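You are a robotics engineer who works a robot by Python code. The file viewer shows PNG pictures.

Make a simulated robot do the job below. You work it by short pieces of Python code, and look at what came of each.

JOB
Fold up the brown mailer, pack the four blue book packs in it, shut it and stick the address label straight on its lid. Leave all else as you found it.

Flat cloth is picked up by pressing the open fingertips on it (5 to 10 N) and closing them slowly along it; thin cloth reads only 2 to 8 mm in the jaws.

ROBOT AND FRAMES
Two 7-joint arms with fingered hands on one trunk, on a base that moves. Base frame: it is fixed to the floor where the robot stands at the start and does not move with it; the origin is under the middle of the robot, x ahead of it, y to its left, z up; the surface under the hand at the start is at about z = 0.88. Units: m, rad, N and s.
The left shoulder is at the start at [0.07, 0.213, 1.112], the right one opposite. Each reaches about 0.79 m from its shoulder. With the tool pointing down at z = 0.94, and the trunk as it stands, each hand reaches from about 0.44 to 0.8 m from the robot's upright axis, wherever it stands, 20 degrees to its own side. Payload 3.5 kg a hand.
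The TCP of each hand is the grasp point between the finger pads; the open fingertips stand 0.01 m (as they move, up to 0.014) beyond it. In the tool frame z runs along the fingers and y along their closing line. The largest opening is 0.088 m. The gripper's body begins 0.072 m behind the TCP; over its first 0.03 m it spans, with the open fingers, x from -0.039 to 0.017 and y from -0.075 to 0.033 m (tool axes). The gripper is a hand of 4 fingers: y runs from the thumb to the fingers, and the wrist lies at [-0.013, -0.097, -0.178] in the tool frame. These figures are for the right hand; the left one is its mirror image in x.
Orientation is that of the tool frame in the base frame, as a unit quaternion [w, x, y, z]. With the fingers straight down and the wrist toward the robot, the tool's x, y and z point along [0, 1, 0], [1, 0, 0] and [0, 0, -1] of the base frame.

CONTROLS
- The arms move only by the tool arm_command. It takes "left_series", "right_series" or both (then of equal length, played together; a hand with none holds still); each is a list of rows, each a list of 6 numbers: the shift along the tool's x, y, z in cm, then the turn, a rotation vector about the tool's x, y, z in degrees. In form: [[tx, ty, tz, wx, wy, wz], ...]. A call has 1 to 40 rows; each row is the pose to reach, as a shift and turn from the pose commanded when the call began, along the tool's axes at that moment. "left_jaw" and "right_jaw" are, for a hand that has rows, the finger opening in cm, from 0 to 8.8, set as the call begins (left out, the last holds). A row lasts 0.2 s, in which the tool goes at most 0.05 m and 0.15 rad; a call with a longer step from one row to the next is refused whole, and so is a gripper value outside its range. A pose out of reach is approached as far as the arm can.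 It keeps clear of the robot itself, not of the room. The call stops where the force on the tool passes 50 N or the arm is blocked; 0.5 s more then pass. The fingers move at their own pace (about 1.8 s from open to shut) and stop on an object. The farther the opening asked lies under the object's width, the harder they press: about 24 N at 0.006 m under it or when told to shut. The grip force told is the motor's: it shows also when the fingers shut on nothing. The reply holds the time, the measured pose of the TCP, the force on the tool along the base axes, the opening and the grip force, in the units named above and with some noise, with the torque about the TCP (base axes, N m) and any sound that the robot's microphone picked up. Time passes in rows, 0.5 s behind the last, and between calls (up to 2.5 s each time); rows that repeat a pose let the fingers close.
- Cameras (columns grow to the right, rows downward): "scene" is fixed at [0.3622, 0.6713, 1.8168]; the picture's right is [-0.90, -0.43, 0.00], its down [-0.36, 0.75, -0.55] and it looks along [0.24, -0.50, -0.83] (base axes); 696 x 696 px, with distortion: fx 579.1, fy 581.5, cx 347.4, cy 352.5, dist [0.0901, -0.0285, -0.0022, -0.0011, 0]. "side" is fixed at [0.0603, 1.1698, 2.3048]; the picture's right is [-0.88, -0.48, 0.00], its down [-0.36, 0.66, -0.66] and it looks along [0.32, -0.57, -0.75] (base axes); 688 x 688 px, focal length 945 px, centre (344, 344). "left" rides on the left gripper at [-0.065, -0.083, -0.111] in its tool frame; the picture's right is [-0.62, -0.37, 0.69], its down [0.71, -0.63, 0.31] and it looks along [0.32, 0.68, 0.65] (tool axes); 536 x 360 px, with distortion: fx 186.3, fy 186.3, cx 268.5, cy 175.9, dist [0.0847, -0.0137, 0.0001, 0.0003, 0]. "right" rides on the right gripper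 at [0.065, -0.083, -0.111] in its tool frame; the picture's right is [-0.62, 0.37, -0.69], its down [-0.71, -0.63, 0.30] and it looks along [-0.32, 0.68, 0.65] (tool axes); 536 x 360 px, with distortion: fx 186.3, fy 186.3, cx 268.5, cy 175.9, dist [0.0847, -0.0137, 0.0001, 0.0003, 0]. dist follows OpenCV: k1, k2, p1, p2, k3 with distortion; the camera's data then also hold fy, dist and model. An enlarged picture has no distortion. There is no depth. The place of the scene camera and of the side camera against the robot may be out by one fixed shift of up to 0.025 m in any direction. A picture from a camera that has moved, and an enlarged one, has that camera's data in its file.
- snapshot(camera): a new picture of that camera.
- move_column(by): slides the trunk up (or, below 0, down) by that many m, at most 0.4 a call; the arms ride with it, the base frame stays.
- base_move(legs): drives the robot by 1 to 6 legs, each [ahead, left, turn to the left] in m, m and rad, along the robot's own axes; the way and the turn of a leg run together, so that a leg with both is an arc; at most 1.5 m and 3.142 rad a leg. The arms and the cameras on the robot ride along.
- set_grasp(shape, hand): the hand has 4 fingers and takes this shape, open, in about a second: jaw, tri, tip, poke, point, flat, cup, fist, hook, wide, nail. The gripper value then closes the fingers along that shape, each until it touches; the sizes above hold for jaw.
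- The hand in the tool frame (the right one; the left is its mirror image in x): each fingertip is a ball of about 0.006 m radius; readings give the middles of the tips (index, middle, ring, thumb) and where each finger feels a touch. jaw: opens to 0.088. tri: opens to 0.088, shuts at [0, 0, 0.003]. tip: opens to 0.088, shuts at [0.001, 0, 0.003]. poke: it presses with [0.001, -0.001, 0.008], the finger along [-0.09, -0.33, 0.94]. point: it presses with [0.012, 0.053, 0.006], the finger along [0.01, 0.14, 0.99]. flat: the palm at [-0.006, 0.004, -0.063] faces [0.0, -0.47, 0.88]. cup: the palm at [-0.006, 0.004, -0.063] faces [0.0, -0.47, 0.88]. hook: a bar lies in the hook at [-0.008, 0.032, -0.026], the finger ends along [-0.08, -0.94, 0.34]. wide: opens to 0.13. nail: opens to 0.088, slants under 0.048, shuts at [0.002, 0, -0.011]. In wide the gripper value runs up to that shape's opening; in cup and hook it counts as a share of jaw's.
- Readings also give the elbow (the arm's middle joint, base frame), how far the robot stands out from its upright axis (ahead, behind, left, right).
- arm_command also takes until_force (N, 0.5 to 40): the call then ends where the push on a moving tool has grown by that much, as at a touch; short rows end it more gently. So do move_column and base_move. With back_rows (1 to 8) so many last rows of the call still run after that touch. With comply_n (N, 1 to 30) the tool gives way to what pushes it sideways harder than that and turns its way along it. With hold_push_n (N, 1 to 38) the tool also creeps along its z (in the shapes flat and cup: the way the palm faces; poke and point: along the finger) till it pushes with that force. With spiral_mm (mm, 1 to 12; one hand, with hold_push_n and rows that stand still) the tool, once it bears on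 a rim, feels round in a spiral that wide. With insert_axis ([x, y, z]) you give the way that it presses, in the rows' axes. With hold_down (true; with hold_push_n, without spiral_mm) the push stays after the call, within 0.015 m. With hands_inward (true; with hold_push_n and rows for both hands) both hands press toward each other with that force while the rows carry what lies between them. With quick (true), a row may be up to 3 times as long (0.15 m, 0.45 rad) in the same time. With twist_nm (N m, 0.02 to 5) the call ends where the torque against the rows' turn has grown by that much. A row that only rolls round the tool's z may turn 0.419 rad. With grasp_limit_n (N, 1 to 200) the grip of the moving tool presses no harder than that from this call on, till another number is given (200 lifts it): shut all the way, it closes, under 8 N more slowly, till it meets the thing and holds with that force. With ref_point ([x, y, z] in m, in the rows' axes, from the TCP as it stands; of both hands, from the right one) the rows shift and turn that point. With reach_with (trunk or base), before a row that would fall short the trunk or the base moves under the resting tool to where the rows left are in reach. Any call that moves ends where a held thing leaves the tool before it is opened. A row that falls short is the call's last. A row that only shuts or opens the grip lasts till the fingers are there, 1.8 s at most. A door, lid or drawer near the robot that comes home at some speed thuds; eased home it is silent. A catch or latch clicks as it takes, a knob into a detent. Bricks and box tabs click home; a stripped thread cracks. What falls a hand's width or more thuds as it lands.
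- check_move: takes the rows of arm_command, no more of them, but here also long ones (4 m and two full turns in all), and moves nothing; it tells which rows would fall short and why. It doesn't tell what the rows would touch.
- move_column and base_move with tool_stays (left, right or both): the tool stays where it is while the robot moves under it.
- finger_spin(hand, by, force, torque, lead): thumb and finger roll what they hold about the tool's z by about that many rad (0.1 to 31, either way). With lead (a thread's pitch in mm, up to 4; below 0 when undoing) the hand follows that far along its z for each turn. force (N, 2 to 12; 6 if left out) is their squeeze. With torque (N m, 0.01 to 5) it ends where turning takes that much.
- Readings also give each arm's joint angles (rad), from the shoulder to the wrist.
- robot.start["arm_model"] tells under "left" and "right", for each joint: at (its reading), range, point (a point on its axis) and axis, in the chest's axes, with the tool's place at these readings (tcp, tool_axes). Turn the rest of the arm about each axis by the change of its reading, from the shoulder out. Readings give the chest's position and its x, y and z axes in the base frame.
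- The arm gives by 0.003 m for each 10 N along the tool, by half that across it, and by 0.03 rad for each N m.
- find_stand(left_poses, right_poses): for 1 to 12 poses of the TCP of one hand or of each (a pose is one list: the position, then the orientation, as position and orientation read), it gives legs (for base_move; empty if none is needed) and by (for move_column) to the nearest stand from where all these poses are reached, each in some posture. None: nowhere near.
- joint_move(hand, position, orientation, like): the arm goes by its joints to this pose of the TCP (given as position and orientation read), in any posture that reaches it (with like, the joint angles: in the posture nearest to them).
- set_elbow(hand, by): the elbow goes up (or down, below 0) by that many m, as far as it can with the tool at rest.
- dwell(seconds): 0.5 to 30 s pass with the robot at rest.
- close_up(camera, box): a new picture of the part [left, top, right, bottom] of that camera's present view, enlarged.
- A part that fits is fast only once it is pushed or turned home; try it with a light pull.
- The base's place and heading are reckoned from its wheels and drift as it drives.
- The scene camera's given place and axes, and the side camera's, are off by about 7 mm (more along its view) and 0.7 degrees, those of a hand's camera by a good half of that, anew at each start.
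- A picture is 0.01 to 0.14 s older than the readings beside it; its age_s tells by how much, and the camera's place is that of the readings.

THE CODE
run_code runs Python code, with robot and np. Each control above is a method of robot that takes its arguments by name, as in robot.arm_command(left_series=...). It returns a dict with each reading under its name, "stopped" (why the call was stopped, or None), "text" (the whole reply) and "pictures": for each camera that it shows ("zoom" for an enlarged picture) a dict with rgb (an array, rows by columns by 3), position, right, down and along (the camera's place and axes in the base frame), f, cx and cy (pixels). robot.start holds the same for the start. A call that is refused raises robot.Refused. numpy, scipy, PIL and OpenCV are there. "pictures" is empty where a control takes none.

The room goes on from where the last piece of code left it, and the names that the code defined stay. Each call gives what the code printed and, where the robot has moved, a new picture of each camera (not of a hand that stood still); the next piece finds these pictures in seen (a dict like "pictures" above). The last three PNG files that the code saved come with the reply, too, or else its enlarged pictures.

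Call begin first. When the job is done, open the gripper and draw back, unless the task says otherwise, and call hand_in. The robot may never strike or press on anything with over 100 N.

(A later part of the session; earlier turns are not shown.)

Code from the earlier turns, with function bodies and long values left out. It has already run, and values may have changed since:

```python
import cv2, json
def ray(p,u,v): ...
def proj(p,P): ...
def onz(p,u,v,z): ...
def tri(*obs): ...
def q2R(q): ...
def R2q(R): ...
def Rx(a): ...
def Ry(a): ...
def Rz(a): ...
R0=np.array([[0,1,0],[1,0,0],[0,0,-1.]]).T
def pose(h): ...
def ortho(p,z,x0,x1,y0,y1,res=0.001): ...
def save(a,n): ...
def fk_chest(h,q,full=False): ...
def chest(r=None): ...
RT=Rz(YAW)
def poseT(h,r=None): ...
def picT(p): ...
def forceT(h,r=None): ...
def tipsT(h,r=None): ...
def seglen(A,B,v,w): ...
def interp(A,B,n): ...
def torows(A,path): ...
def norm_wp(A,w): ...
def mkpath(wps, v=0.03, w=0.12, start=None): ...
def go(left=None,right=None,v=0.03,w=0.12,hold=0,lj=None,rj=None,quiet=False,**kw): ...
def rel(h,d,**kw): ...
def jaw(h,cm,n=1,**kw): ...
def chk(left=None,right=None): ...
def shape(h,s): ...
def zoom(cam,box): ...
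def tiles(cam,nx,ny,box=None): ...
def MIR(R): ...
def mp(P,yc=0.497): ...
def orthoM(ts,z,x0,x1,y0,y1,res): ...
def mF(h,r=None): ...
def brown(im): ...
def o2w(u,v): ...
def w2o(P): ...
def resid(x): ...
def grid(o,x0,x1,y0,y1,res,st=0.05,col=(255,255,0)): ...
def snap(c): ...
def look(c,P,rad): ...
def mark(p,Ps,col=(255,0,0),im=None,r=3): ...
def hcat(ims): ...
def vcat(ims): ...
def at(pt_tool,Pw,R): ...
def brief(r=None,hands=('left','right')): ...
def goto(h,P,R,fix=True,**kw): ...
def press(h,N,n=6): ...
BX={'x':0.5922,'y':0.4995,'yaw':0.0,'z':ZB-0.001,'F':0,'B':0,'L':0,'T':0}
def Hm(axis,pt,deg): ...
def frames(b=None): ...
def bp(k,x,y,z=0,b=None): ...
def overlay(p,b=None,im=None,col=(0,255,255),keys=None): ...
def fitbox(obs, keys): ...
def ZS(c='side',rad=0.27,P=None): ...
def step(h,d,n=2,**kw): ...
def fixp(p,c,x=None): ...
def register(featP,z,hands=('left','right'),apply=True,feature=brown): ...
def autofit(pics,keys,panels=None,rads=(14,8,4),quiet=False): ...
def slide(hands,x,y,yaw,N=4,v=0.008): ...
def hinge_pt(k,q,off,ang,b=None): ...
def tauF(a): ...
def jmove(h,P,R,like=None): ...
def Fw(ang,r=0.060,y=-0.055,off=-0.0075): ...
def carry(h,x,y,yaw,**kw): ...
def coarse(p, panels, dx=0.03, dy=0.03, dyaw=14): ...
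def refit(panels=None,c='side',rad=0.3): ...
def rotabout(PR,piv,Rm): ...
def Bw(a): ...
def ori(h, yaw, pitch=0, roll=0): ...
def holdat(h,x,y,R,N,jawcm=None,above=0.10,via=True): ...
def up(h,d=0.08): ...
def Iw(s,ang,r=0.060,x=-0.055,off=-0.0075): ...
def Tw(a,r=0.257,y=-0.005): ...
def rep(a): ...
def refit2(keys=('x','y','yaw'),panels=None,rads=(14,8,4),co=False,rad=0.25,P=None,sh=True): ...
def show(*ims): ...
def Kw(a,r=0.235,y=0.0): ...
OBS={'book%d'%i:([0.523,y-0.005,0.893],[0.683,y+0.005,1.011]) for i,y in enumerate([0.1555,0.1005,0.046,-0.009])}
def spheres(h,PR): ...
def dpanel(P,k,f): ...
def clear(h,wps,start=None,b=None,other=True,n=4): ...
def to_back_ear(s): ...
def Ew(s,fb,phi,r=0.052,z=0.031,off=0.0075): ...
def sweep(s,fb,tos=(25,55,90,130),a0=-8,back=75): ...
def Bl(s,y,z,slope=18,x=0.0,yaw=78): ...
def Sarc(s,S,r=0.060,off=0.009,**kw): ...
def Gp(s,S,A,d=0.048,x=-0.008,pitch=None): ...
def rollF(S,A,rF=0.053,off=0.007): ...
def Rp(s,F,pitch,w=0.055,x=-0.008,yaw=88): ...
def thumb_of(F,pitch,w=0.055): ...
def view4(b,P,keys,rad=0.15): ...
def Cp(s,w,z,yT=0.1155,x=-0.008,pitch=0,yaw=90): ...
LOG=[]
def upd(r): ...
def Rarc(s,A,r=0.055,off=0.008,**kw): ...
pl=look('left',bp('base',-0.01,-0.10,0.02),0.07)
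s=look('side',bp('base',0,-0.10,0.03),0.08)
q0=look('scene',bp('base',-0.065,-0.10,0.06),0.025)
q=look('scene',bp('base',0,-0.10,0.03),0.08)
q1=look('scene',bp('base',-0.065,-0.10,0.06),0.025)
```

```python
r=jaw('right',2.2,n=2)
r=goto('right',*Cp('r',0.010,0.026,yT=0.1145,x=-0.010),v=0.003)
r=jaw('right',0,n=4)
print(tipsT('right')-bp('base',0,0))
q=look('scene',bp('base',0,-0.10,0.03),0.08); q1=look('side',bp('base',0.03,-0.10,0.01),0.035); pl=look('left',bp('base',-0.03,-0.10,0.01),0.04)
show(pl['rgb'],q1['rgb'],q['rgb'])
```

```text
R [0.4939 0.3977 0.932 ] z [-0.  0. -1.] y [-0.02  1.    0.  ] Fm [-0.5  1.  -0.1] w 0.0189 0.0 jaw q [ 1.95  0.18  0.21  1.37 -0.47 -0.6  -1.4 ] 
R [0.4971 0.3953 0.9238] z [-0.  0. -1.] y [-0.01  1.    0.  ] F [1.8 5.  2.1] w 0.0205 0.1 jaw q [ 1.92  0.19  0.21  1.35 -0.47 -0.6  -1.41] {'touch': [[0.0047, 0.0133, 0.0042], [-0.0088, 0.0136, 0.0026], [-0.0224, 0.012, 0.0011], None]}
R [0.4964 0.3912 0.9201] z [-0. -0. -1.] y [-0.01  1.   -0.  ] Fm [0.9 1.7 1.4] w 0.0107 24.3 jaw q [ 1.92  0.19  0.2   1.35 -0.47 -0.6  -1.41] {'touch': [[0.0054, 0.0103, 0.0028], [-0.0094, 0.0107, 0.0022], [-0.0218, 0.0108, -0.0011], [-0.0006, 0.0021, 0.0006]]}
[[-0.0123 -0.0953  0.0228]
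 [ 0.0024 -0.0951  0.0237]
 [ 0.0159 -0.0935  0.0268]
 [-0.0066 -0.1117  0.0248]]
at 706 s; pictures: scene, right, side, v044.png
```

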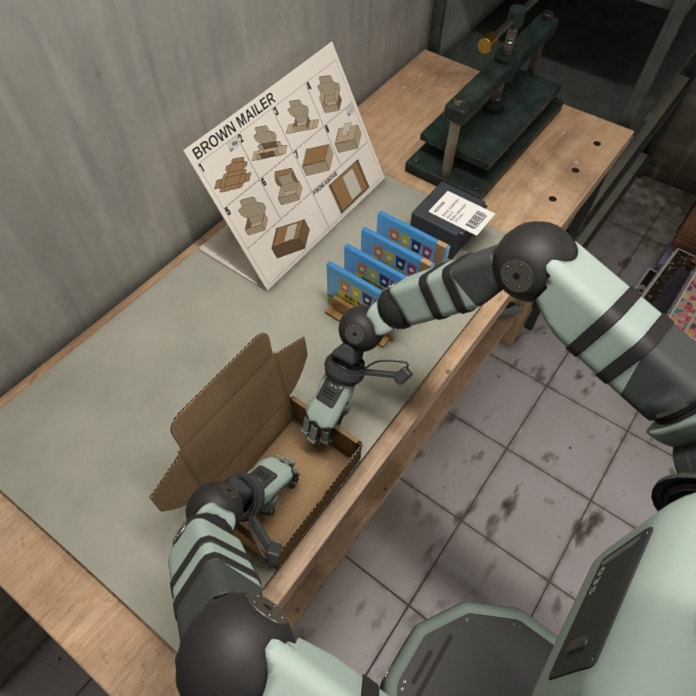

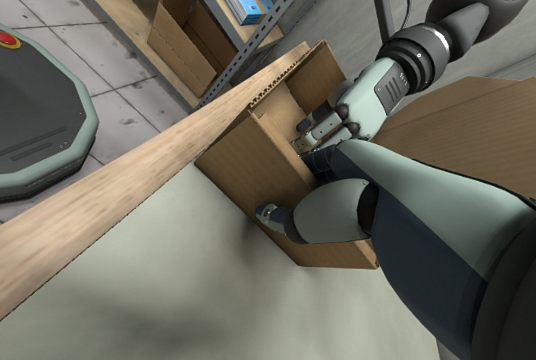

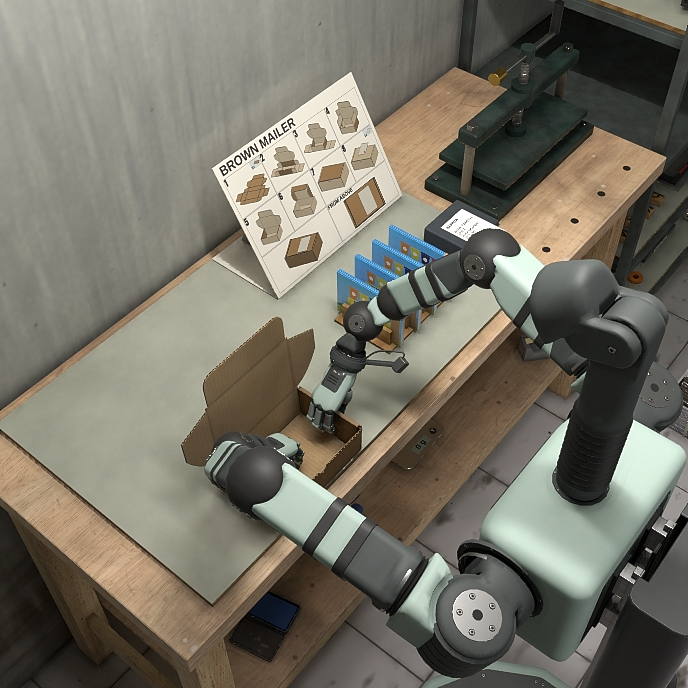

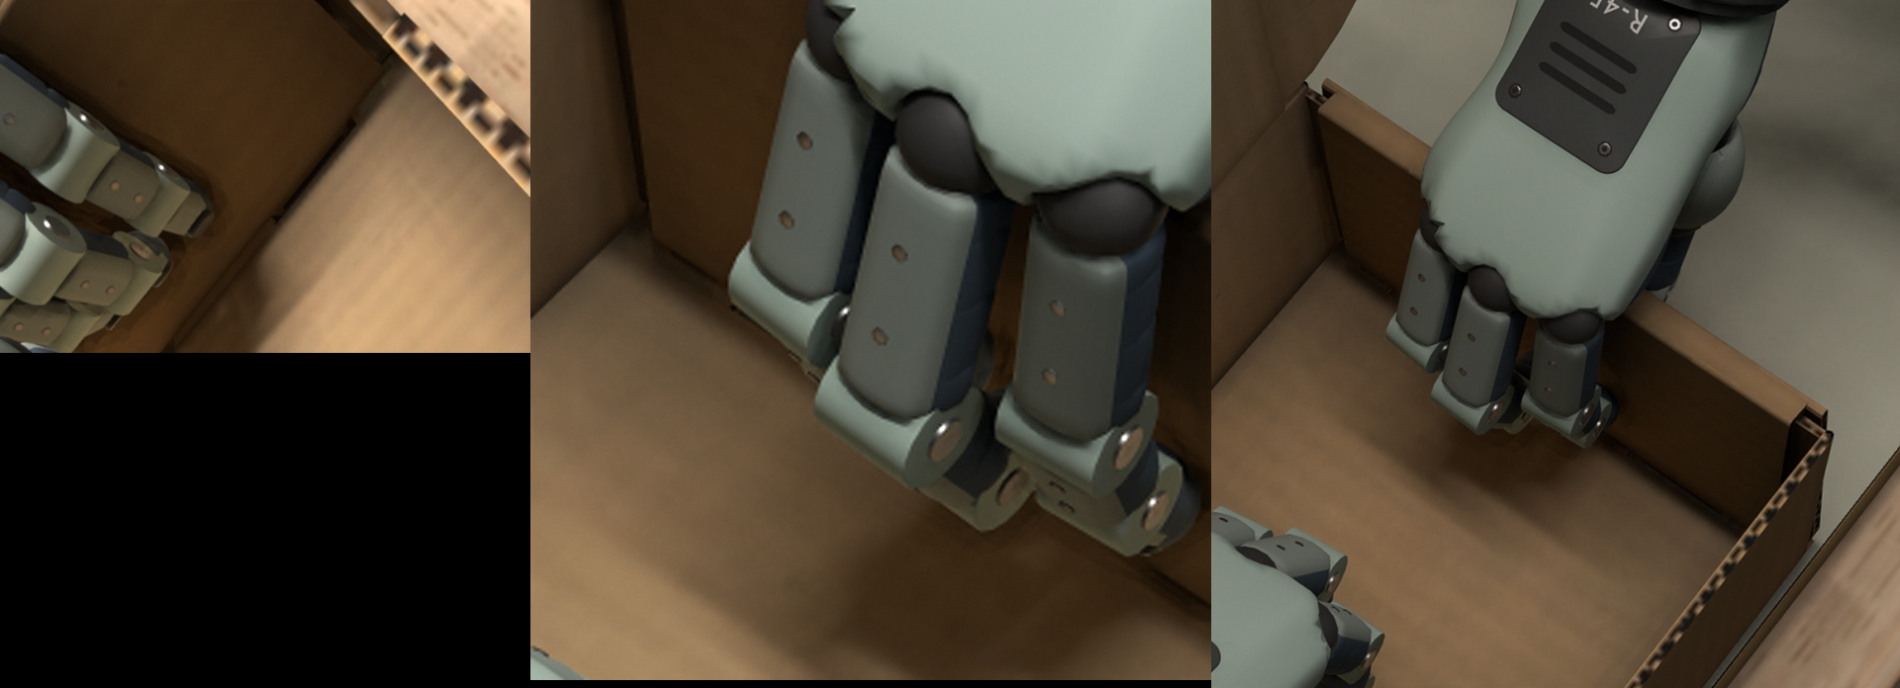

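```python
ks=set(l.split(':')[0] for t in LOG for l in t.split('\n')); print([k for k in ks if not k.startswith(('left_','right_'))], [k for k in ks if k.startswith('right_')])
r=jaw('right',3.0,n=2)
up('right',0.09)
P,R=poseT('right')
go(right=[(P+[-0.02,-0.12,0.07],R)])
BX.update(Sr=90,R1r=90,R2r=90,eFr=90,eBr=90)
q=look('scene',bp('base',0,-0.10,0.02),0.075); s=look('side',bp('base',0.0,-0.10,0.02),0.075); q1=look('scene',bp('base',0.036,-0.10,0.0),0.03)
show(q['rgb'],s['rgb'],q1['rgb'])
```

```text
['trunk travel left (down, up)', 't', 'chest axes', "left joints allow a turn about the tool's z of", 'stands out', 'stopped in row 4 (right hand)', 'chest position', 'robot x, y, heading', "right joints allow a turn about the tool's z of", 'stopped in row 9 (left hand)'] ['right_grip_width', 'right_position', 'right_still pressing with', 'right_touch', 'right_joint angles', 'right_elbow', 'right_wrist_torque', 'right_fingertips', 'right_shape', 'right_orientation', 'right_wrist_force', 'right_mean force', 'right_grip_force']
  SOUND> heard: click, click
R [0.4952 0.3922 0.9213] z [-0. -0. -1.] y [-0.01  1.   -0.  ] Fm [ 0.4 -0.6 -0.1] w 0.031 0.1 jaw q [ 1.92  0.19  0.2   1.35 -0.47 -0.6  -1.41] 
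  > heard: click, click
R [0.475  0.2717 1.0808] z [-0. -0. -1.] y [-0.01  1.   -0.  ] F [ 0.1 -0.3 -0.1] w 0.0309 0.0 jaw q [ 2.38  0.42  0.01  1.51 -0.55 -0.94 -1.41]
at 711 s; pictures: scene, right, side, v045.png
```

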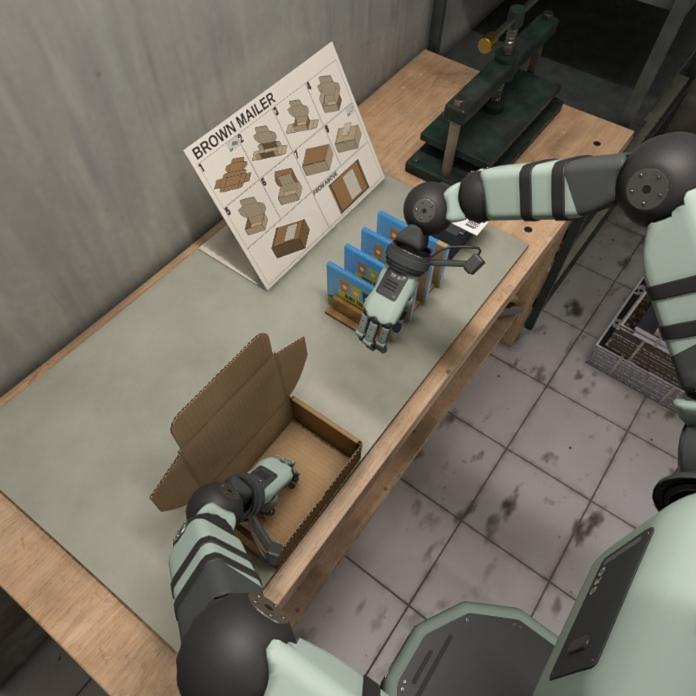

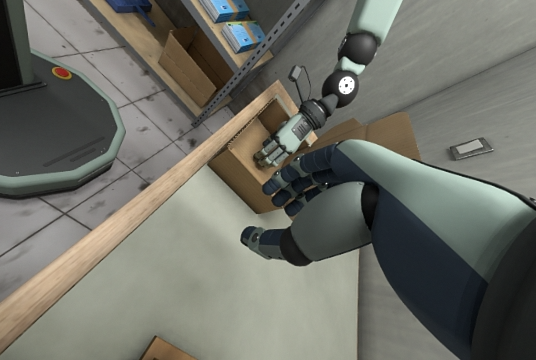

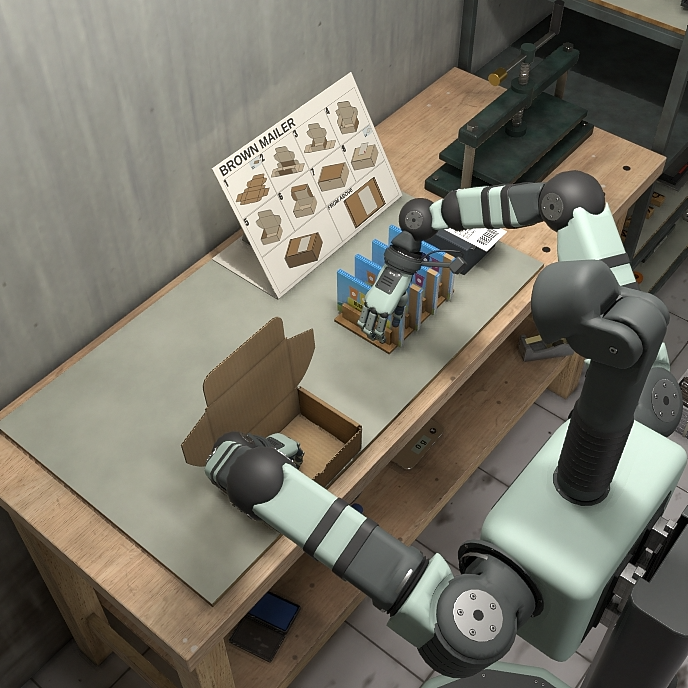

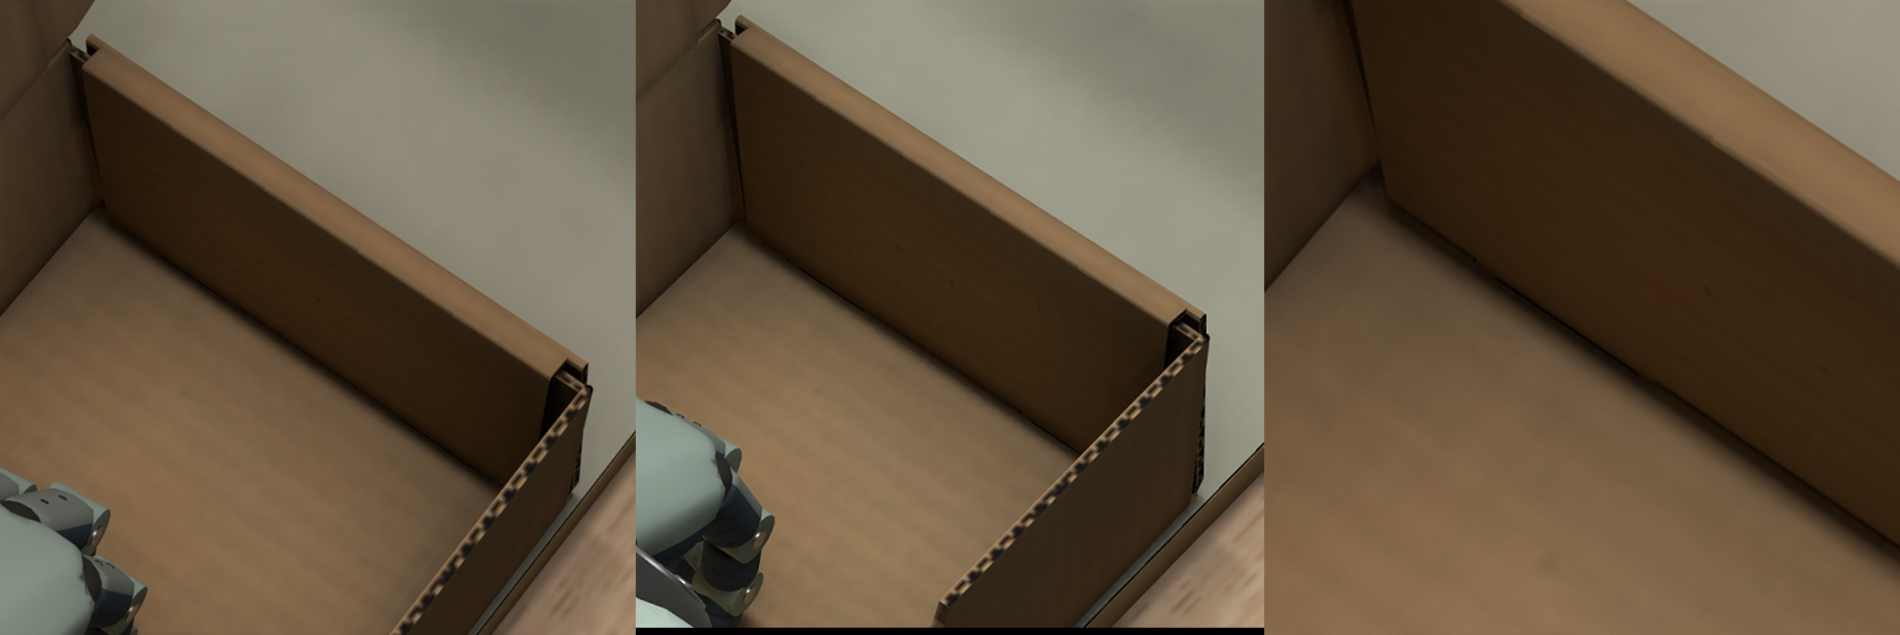

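```python
up('left',0.13)
P,R=poseT('left')
go(left=[Cp('l',0.009,0.12,yT=0.1155)],lj=2.4,quiet=True)
r=holdat('right',-0.005,-0.04,ori('right',85),15,jawcm=5,above=0.15)
pr=look('right',bp('base',-0.035,0.10,0.005),0.03); pr2=look('right',bp('base',-0.01,0.10,0.02),0.07); q=look('scene',bp('base',0,0.10,0.04),0.09)
show(vcat([pr['rgb'],pr2['rgb']]),q['rgb'])
```

```text
R [0.4987 0.463  0.9042] z [ 0.01  0.   -1.  ] y [0.07 1.   0.  ] Fm [-1.3 -1.  13.7] w 0.0499 0.1 jaw q [ 1.87  0.06  0.27  1.32 -0.42 -0.44 -1.28] {'touch': [[0.0082, 0.0331, 0.0097], [-0.0064, 0.0317, 0.0099], None, [0.003, -0.0366, 0.0092]]}
at 723 s; pictures: scene, right, left, side, v046.png
```

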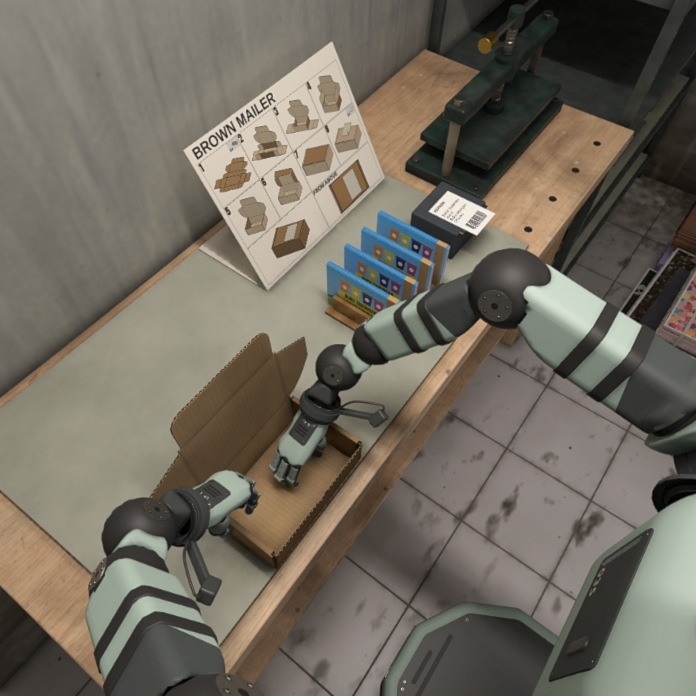

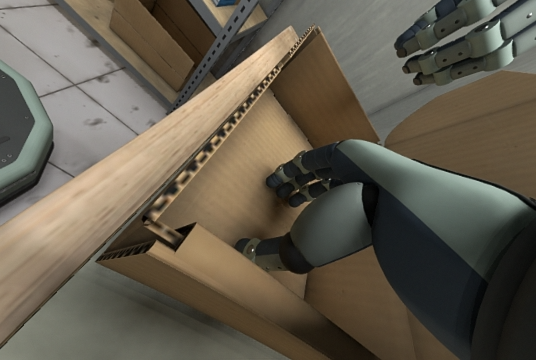

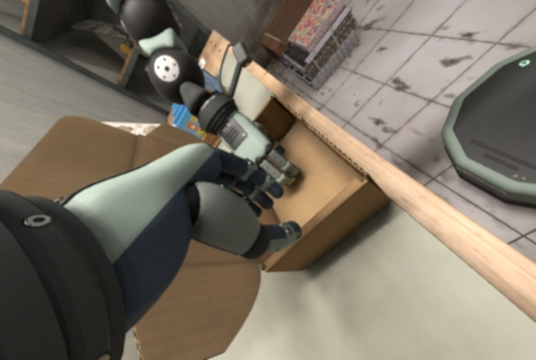

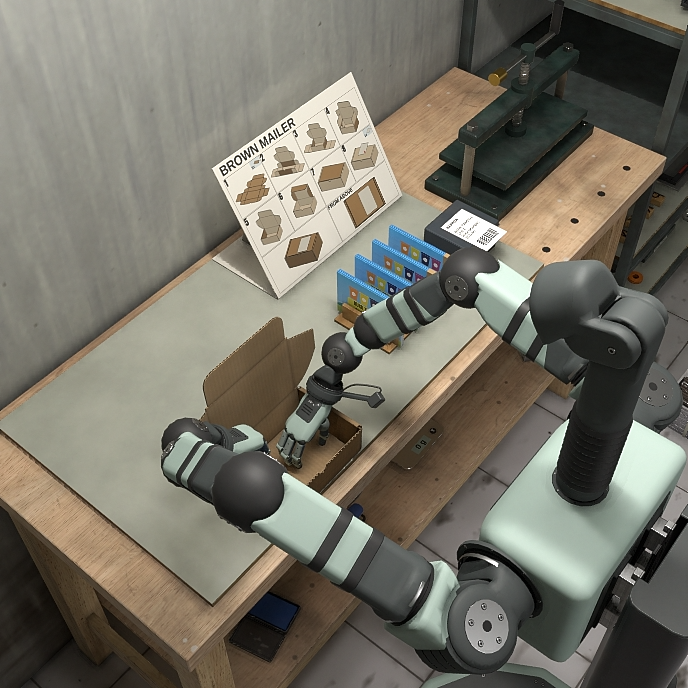

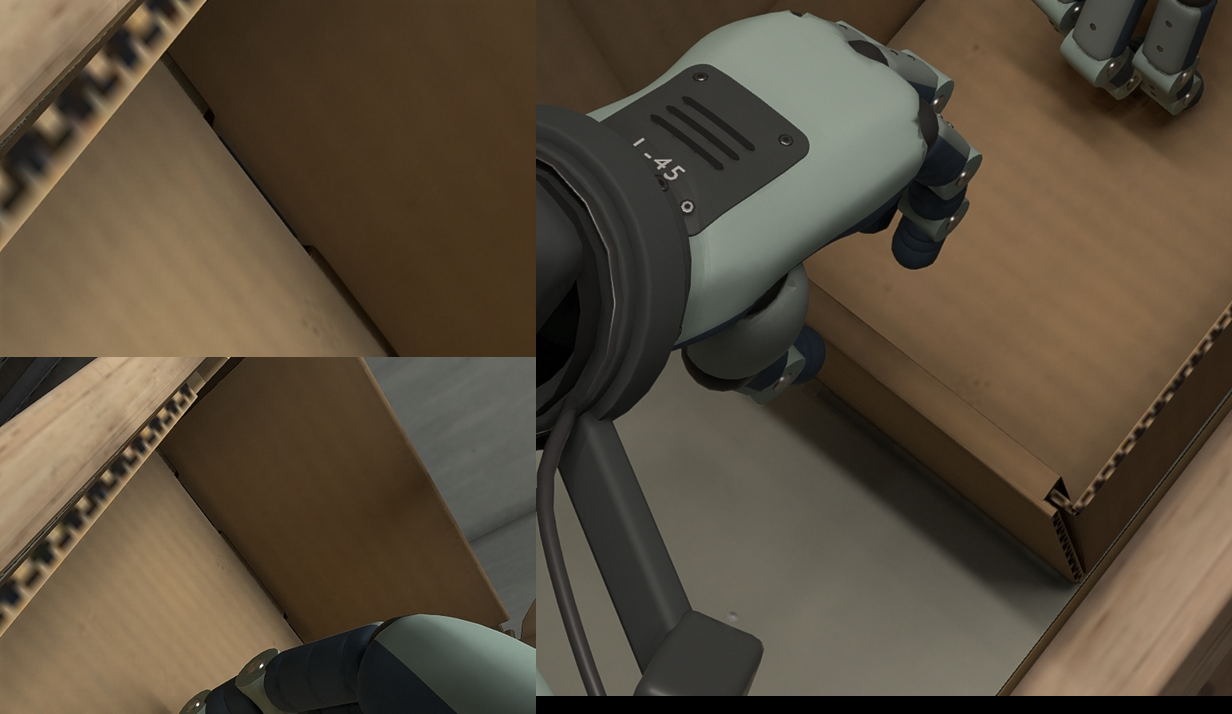

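```python
P,R=Cp('l',0.009,0.023,yT=0.1155,x=-0.008)
r=go(left=[(P+[0,0,0.03],R)],v=0.015,until_force=4)
r=go(left=[(P,R)],v=0.006,until_force=4,hold=2)
r=jaw('left',0,n=4)
print(tipsT('left')-bp('base',0,0))
pr=look('right',bp('base',-0.035,0.10,0.005),0.03)
r=jaw('left',2.4,n=3)
pr2=look('right',bp('base',-0.035,0.10,0.005),0.03)
show(pr['rgb'],pr2['rgb'])
```

```text
L [0.4946 0.6054 0.9488] z [-0.  0. -1.] y [ 0.02 -1.   -0.  ] F [0.3 0.2 0.1] w 0.0247 0.0 jaw q [ 2.    0.26  0.23  1.41 -0.41 -0.64 -1.45] 
L [0.4942 0.6072 0.9209] z [ 0.   -0.01 -1.  ] y [ 0.01 -1.    0.01] Fm [ 0.1  0.1 -0. ] w 0.0247 0.0 jaw q [ 1.92  0.25  0.23  1.36 -0.43 -0.61 -1.48] 
  SOUND> heard: click, click
L [0.4942 0.6068 0.9207] z [ 0.   -0.01 -1.  ] y [ 0.01 -1.    0.01] Fm [ 0.2 -1.1  0.1] w 0.0036 24.3 jaw q [ 1.92  0.25  0.23  1.36 -0.43 -0.61 -1.48] {'touch': [[-0.0053, 0.0037, 0.0031], [0.0097, 0.0024, 0.0029], [0.0228, 0.0031, 0.001], [-0.0015, -0.0059, 0.0026]]}
  > heard: click, click
[[-0.0151  0.1003  0.0239]
 [ 0.0011  0.0992  0.0239]
 [ 0.0145  0.0992  0.0261]
 [-0.0102  0.1144  0.0248]]
L [0.4942 0.6073 0.921 ] z [ 0.   -0.01 -1.  ] y [ 0.01 -1.    0.01] Fm [-0.  -0.7  0.1] w 0.023 0.1 jaw q [ 1.92  0.26  0.23  1.36 -0.43 -0.61 -1.48]
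at 733 s; pictures: scene, left, side, v047.png
```

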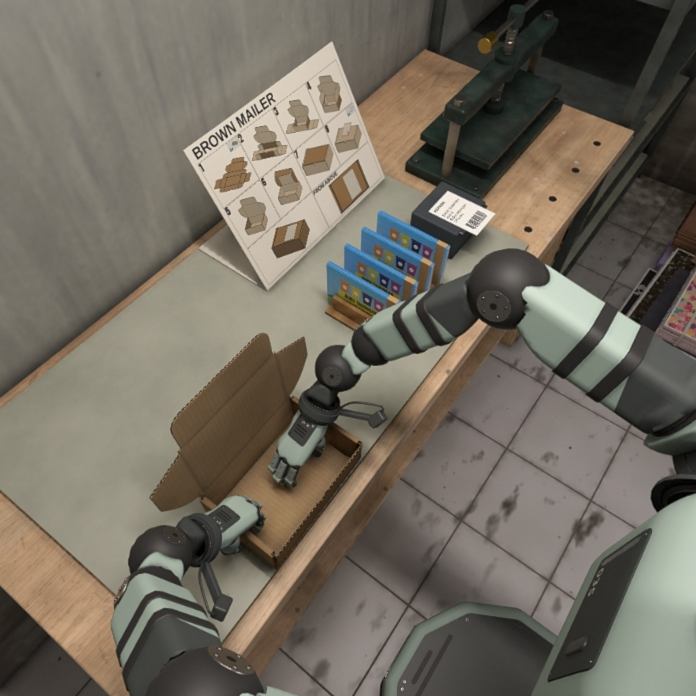

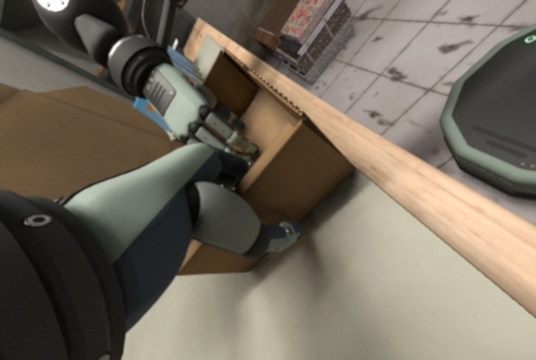

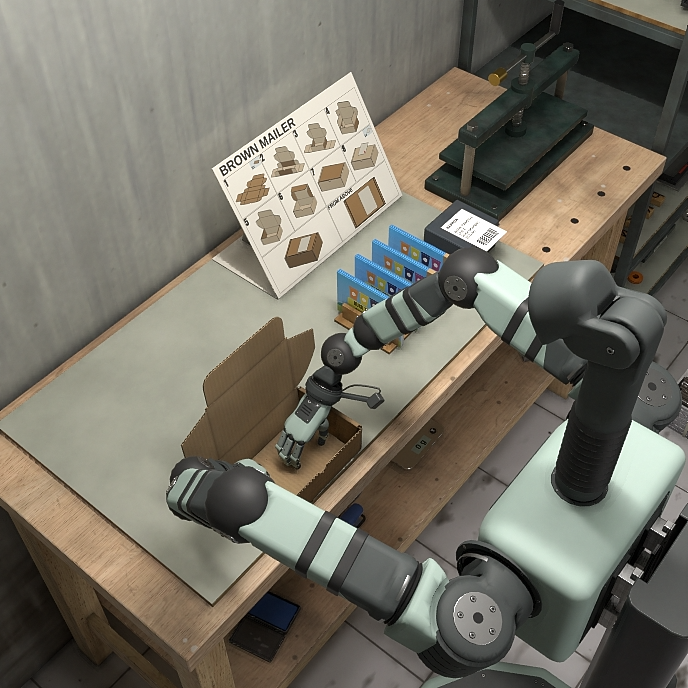

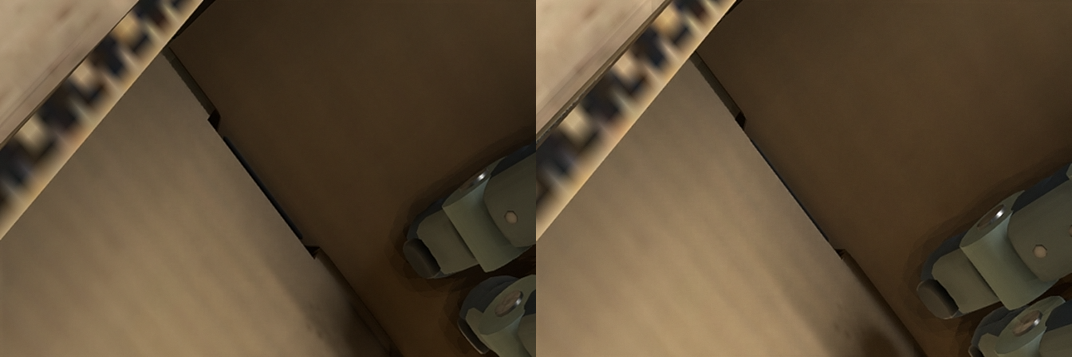

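```python
up('left',0.065)
R=ori('left',90,0)
Pp=lambda z: at([0,0.018,0.003],bp('base',-0.008,0.1035,z),R)
r=goto('left',*Pp(0.088),v=0.01)
print(tipsT('left')-bp('base',0,0))
r=go(left=[Pp(0.070)],v=0.002,until_force=3)
print(tipsT('left')-bp('base',0,0))
pr=look('right',bp('base',-0.035,0.10,0.005),0.03)
r=upd(robot.arm_command(left_series=[[0]*6]*8,hold_push_n=10)); brief(r,('left',))
print(tipsT('left')-bp('base',0,0))
pr1=look('right',bp('base',-0.035,0.10,0.005),0.03)
up('left',0.03)
pr2=look('right',bp('base',-0.035,0.10,0.005),0.03)
show(pr['rgb'],pr1['rgb'],pr2['rgb'])
```

```text
L [0.4939 0.6224 0.9847] z [ 0.  0. -1.] y [ 0.01 -1.   -0.  ] F [0.8 0.  0.1] w 0.023 0.0 jaw q [ 2.1   0.29  0.2   1.46 -0.43 -0.69 -1.44] 
[[-0.014   0.1033  0.086 ]
 [-0.0002  0.1035  0.0867]
 [ 0.0137  0.1041  0.0908]
 [-0.0093  0.141   0.0875]]
L [0.4934 0.6213 0.9779] z [-0. -0. -1.] y [ 0.01 -1.    0.  ] F [-0.8 -0.2  0. ] w 0.0228 0.1 jaw q [ 2.08  0.29  0.2   1.44 -0.43 -0.69 -1.44] {'touch': [None, [0.006, 0.0158, 0.0102], None, None]}
  > stopped in row 7 (left hand): the force on the tool changed by as much as was asked; the commanded pose now lies on the row's line, as far along as the tool got
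[[-0.0144  0.1022  0.0793]
 [-0.0001  0.1031  0.0813]
 [ 0.0133  0.1032  0.0839]
 [-0.0099  0.1399  0.0807]]
L [0.4935 0.6214 0.9765] z [ 0.   -0.01 -1.  ] y [ 0.01 -1.    0.01] Fm [-1.2 -0.6  9.2] w 0.0229 0.0 jaw q [ 2.07  0.29  0.2   1.44 -0.44 -0.68 -1.44] {'touch': [None, [0.0058, 0.0152, 0.0103], None, None]}
[[-0.0143  0.1023  0.078 ]
 [-0.001   0.1033  0.0795]
 [ 0.0134  0.1033  0.0828]
 [-0.0098  0.1399  0.0792]]
at 741 s; pictures: scene, left, side, v048.png
```

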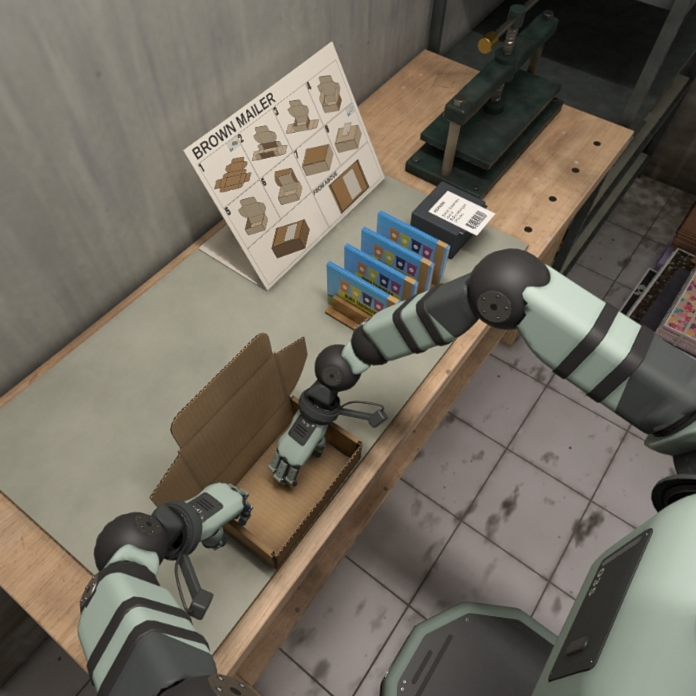

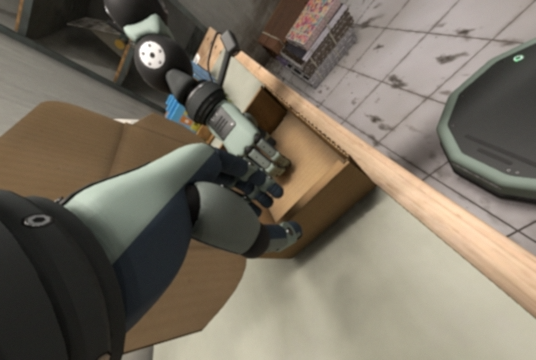

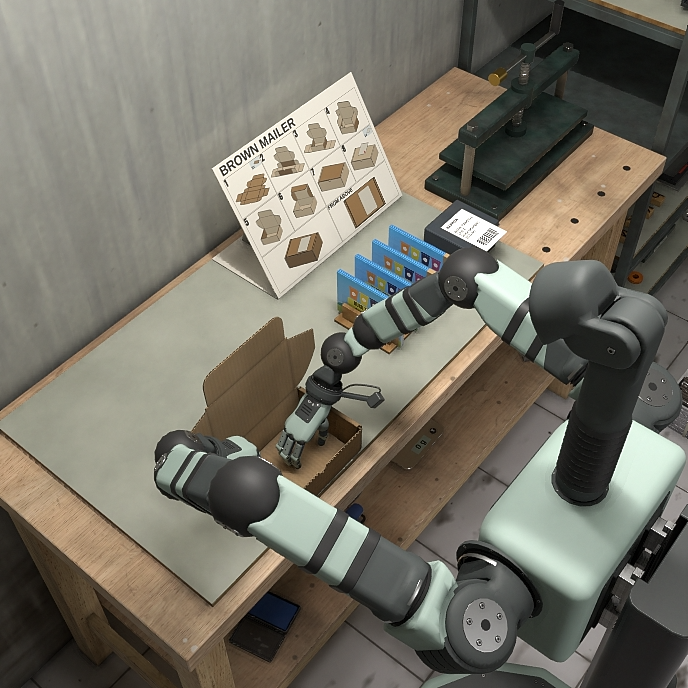

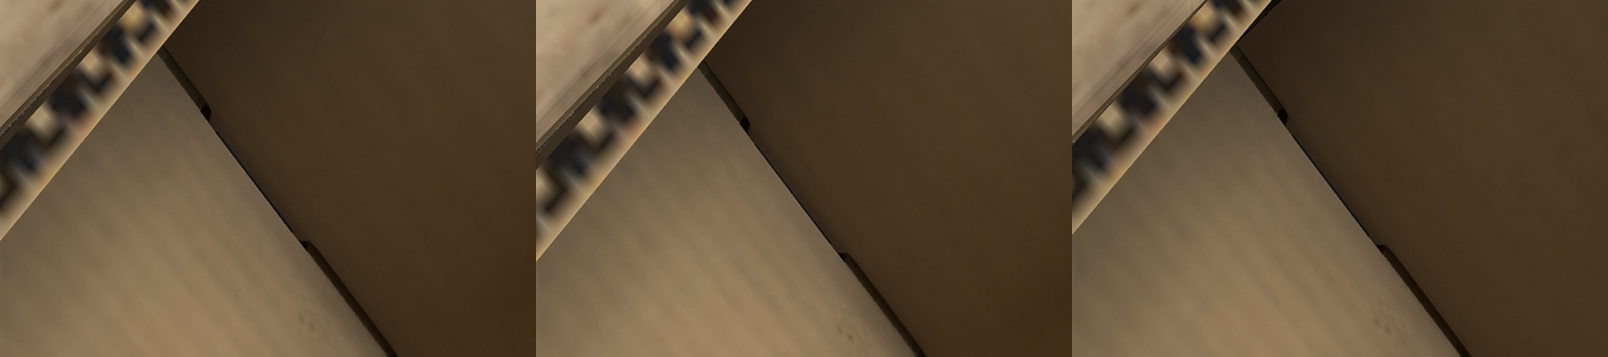

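```python
P,R=poseT('left')
go(left=[(P+[0,0.02,0.06],R),(np.array([0.42,0.88,1.12]),ori('left',45,0))],quiet=True)
up('right',0.15)
go(right=[(np.array([0.45,0.33,1.10]),ori('right',60,0))])
ps,pc=refit2(('x','y','yaw','B','L'),panels=['L','T','Dl','Dr','F','Sl','Sr'],rads=(10,5),sh=False)
s=look('side',[0.6,0.07,0.96],0.14); q=look('scene',[0.6,0.07,0.96],0.14); pr=snap('right')
def drawbox(p,lo,hi,im=None,col=(255,0,0)):
    im=np.ascontiguousarray(p['rgb']).copy() if im is None else im
    C=np.array([[x,y,z] for x in (lo[0],hi[0]) for y in (lo[1],hi[1]) for z in (lo[2],hi[2])])
    for i in range(8):
        for j in range(i):
            if bin(i^j).count('1')==1:
                Q=np.linspace(C[i],C[j],6); uv=proj(p,Q)
                if ((Q-p['position'])@p['along']).min()<0.02 or abs(uv).max()>4000: continue
                for k in range(5): cv2.line(im,tuple(int(round(a*8)) for a in uv[k]),tuple(int(round(a*8)) for a in uv[k+1]),col,1,cv2.LINE_AA,3)
    return im
def books_ov(p,ks=range(4)):
    im=None
    for k in ks: im=drawbox(p,*OBS['book%d'%k],im=im)
    return im
show(overlay(ps),overlay(pc))
show(books_ov(s),books_ov(q),books_ov(pr))
```

```text
R [0.449  0.331  1.1002] z [ 0.   -0.01 -1.  ] y [ 0.49  0.87 -0.  ] F [ 1.   0.6 -0.1] w 0.0503 0.1 jaw q [ 2.65  0.35  0.06  1.95 -0.28 -0.43 -1.06] 
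{'x': 0.4991, 'y': 0.5017, 'yaw': 0.3419, 'B': 83.3452, 'L': 2.196} n 696 mad 0.88
at 748 s; pictures: scene, right, left, side, v049.png, v050.png
```

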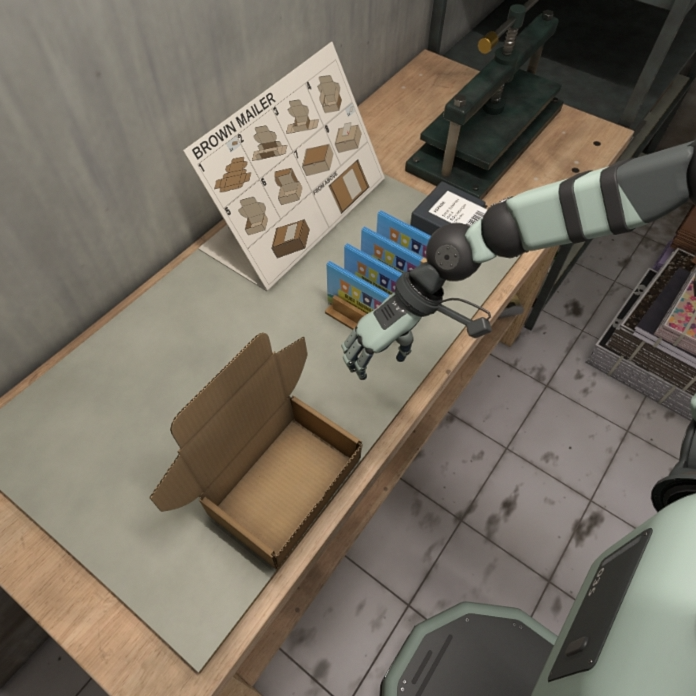

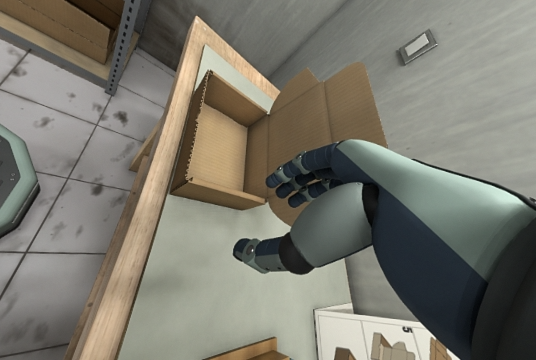

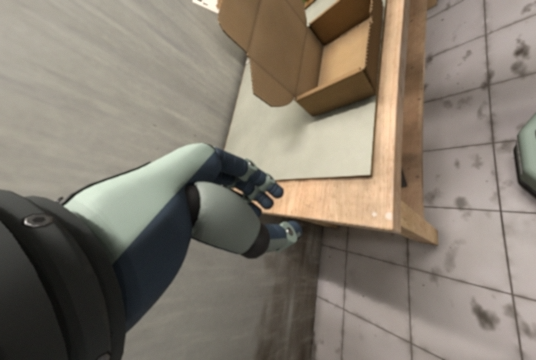

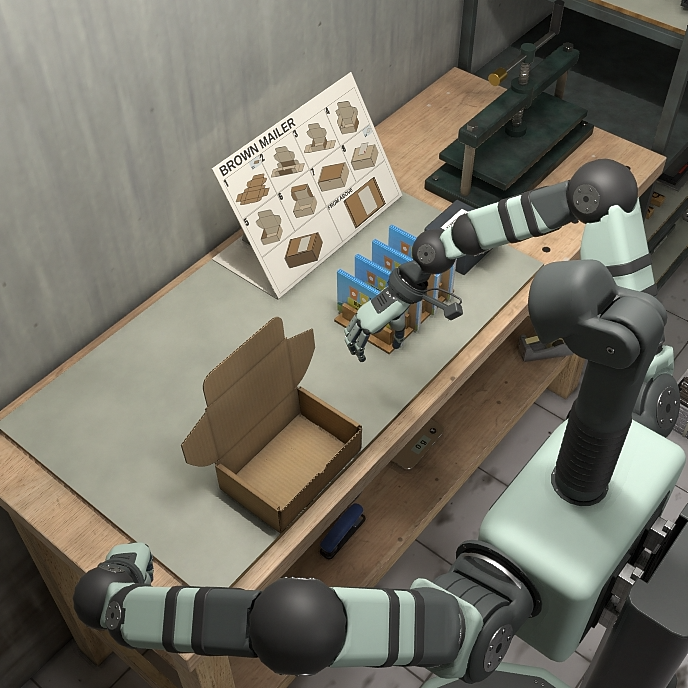

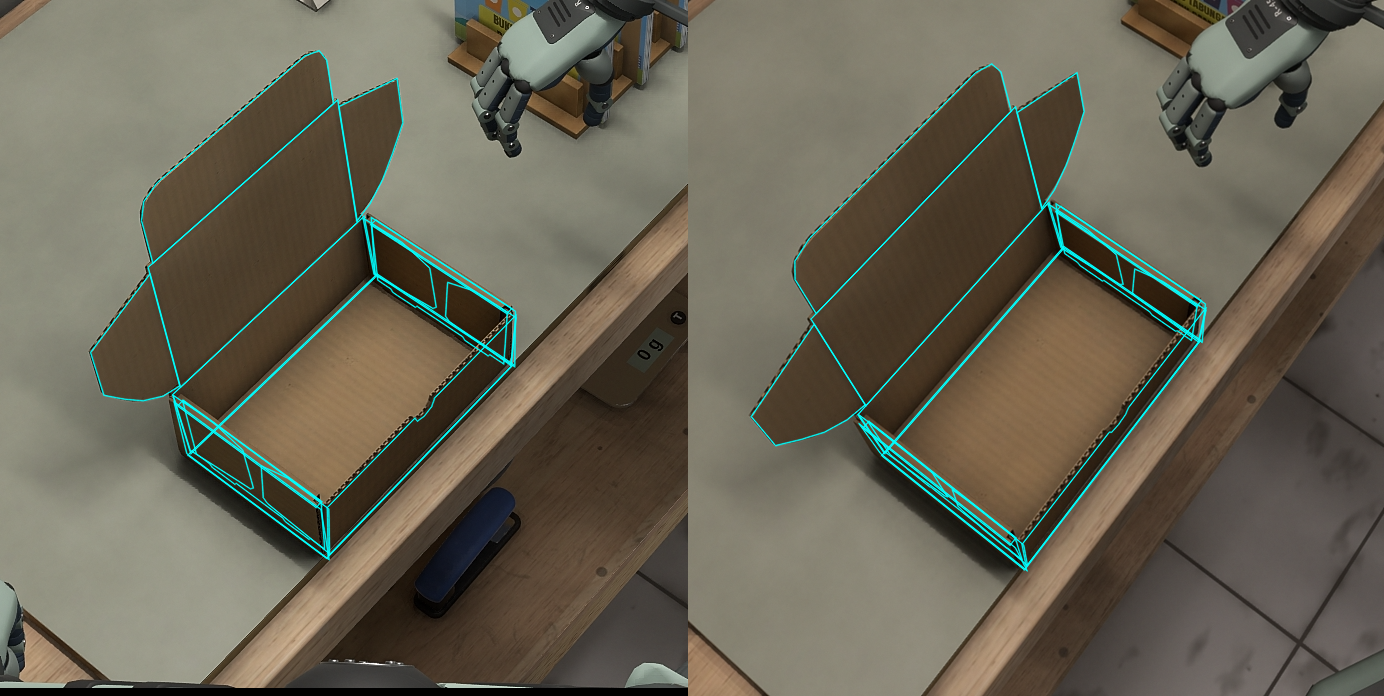

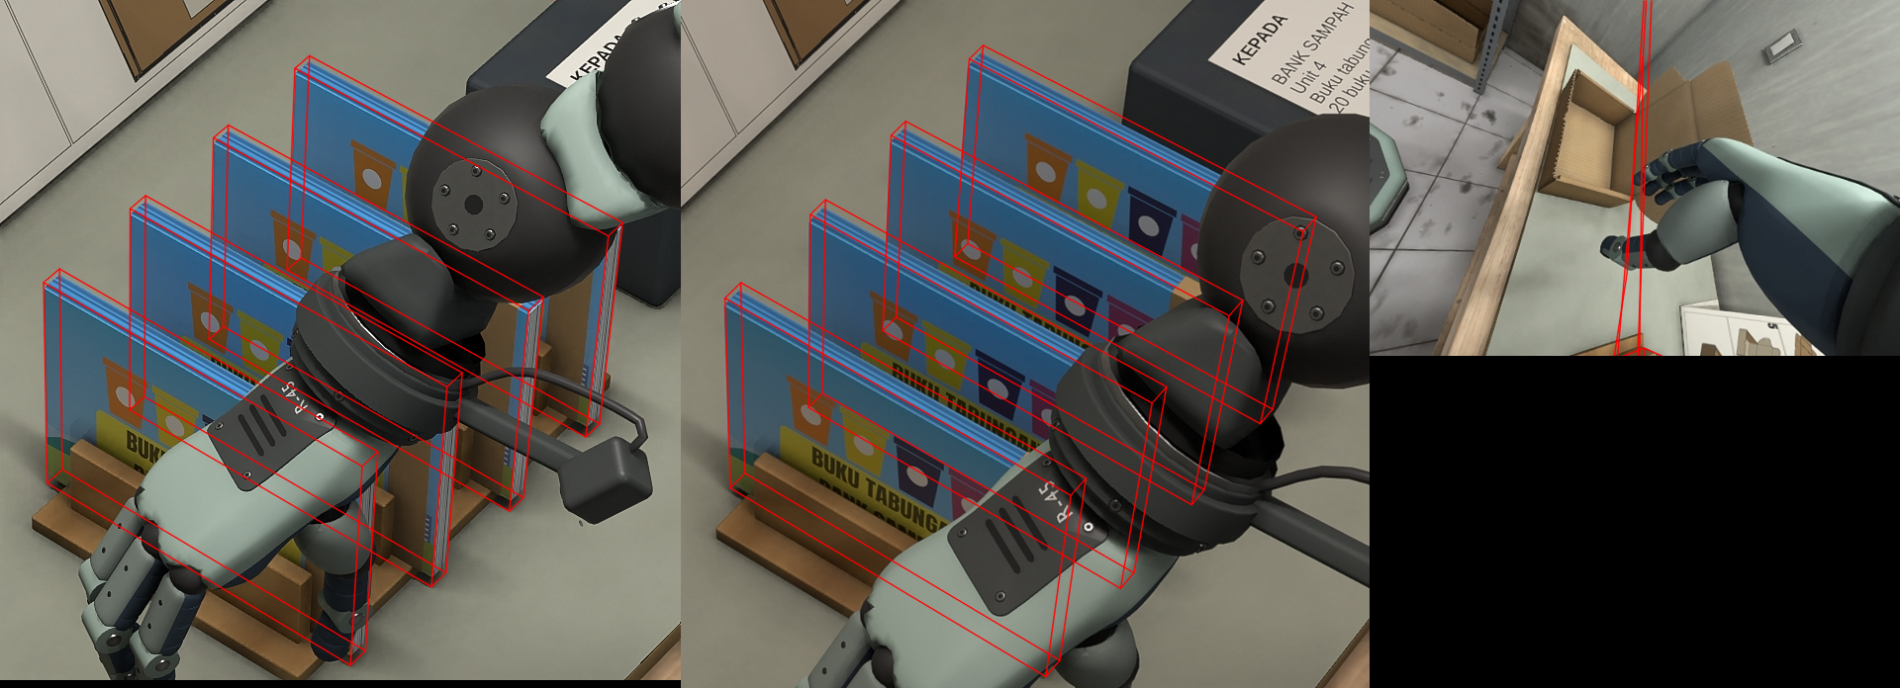

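```python
BX.update(x=0.503,y=0.5012,yaw=0.8,B=85.7,L=-0.3,F=86.5,Sl=89,R1l=90,R2l=90)
BY=[0.156,0.101,0.0465,-0.0085]; BTOP=1.009; BH=0.111
def Rw(h,yaw,pitch=0,roll=0):
    R=Rz(yaw)@Rx(-roll)@Ry(-pitch)@R0
    return R if h=='right' else MIR(R)
GD=0.022
def pickP(k,dz=0): return (np.array([0.603-0.006,BY[k],BTOP-GD+dz]),Rw('right',90))
def placeP(k,dz=0,pitch=38,gap=0.007,yo=0.0):
    R=ori('right',0,pitch); a=np.radians(pitch)
    # centre of the book's lower edge, in the tool frame
    e=np.array([-0.006,0,BH-GD])
    return at(e,bp('base',0.0677-gap-0.005*np.cos(a),yo,0.001+0.0095*k+0.005*np.sin(a)+dz),R)
def toB(PR): return [float(a) for a in RT@PR[0]]+[float(a) for a in R2q(RT@PR[1])]
for k in range(4):
    r=robot.find_stand(right_poses=[toB(pickP(k)),toB(pickP(k,0.07)),toB(placeP(k)),toB(placeP(k,0.10))]); print(k,r['text'])
print(placeP(0)[0]-bp('base',0,0))
for k in (0,3):
    chk(right=[pickP(k,0.07),pickP(k)])
chk(right=[placeP(0,0.1),placeP(0)]); clear('right',[placeP(0)],start=placeP(0,0.1),n=6)
```

```text
0 legs: [[0.075, -0.225, 0.0], [0.0, 0.0, 0.262]]
by: 0.0
1 legs: [[0.075, -0.225, 0.0], [0.0, 0.0, 0.262]]
by: 0.0
2 legs: [[0.075, -0.225, 0.0], [0.0, 0.0, 0.262]]
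by: 0.0
3 legs: [[0.075, -0.225, 0.0], [0.0, 0.0, 0.262]]
by: 0.0
[0.0019 0.006  0.0742]
right hand would fall short: row 1, 2 (row 1: the arm is stretched; short by 0.021 m and 0.052 rad; no clear posture reaches the last pose from here; it does with the base 0.1 m ahead and 0.0 to the left; it does with the tool turned by [-0.087, -0.506, 0.0] rad about the base axes; with reach_with the robot looks for a place from which the rows are in reach)
right fingertips at the last pose, as now bent (base frame): [[0.617, 0.075, 0.984], [0.631, 0.073, 0.984], [0.644, 0.07, 0.987], [0.61, 0.013, 0.985]]
right hand would fall short: row 1, 2 (row 1: the arm is stretched; short by 0.106 m and 0.14 rad; no clear posture reaches the last pose from here; it does with the base 0.2 m ahead and 0.0 to the left; with reach_with the robot looks for a place from which the rows are in reach)
right fingertips at the last pose, as now bent (base frame): [[0.587, -0.086, 0.983], [0.6, -0.089, 0.984], [0.614, -0.091, 0.987], [0.58, -0.149, 0.984]]
every row is in reach
right fingertips at the last pose, as now bent (base frame): [[0.617, 0.406, 0.986], [0.614, 0.393, 0.987], [0.61, 0.379, 0.989], [0.566, 0.41, 0.949]]
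clear [(('palm2', 'P_F'), 37, 0.9), (('flange', 'P_F'), 47, 0.9), (('palm', 'P_F'), 54, 0.9), (('cam', 'P_F'), 56, 0.9), (('cam', 'P_eFl'), 62, 0.9), (('cam', 'P_Sl'), 64, 0.9)]
at 748 s; pictures: scene, side
```

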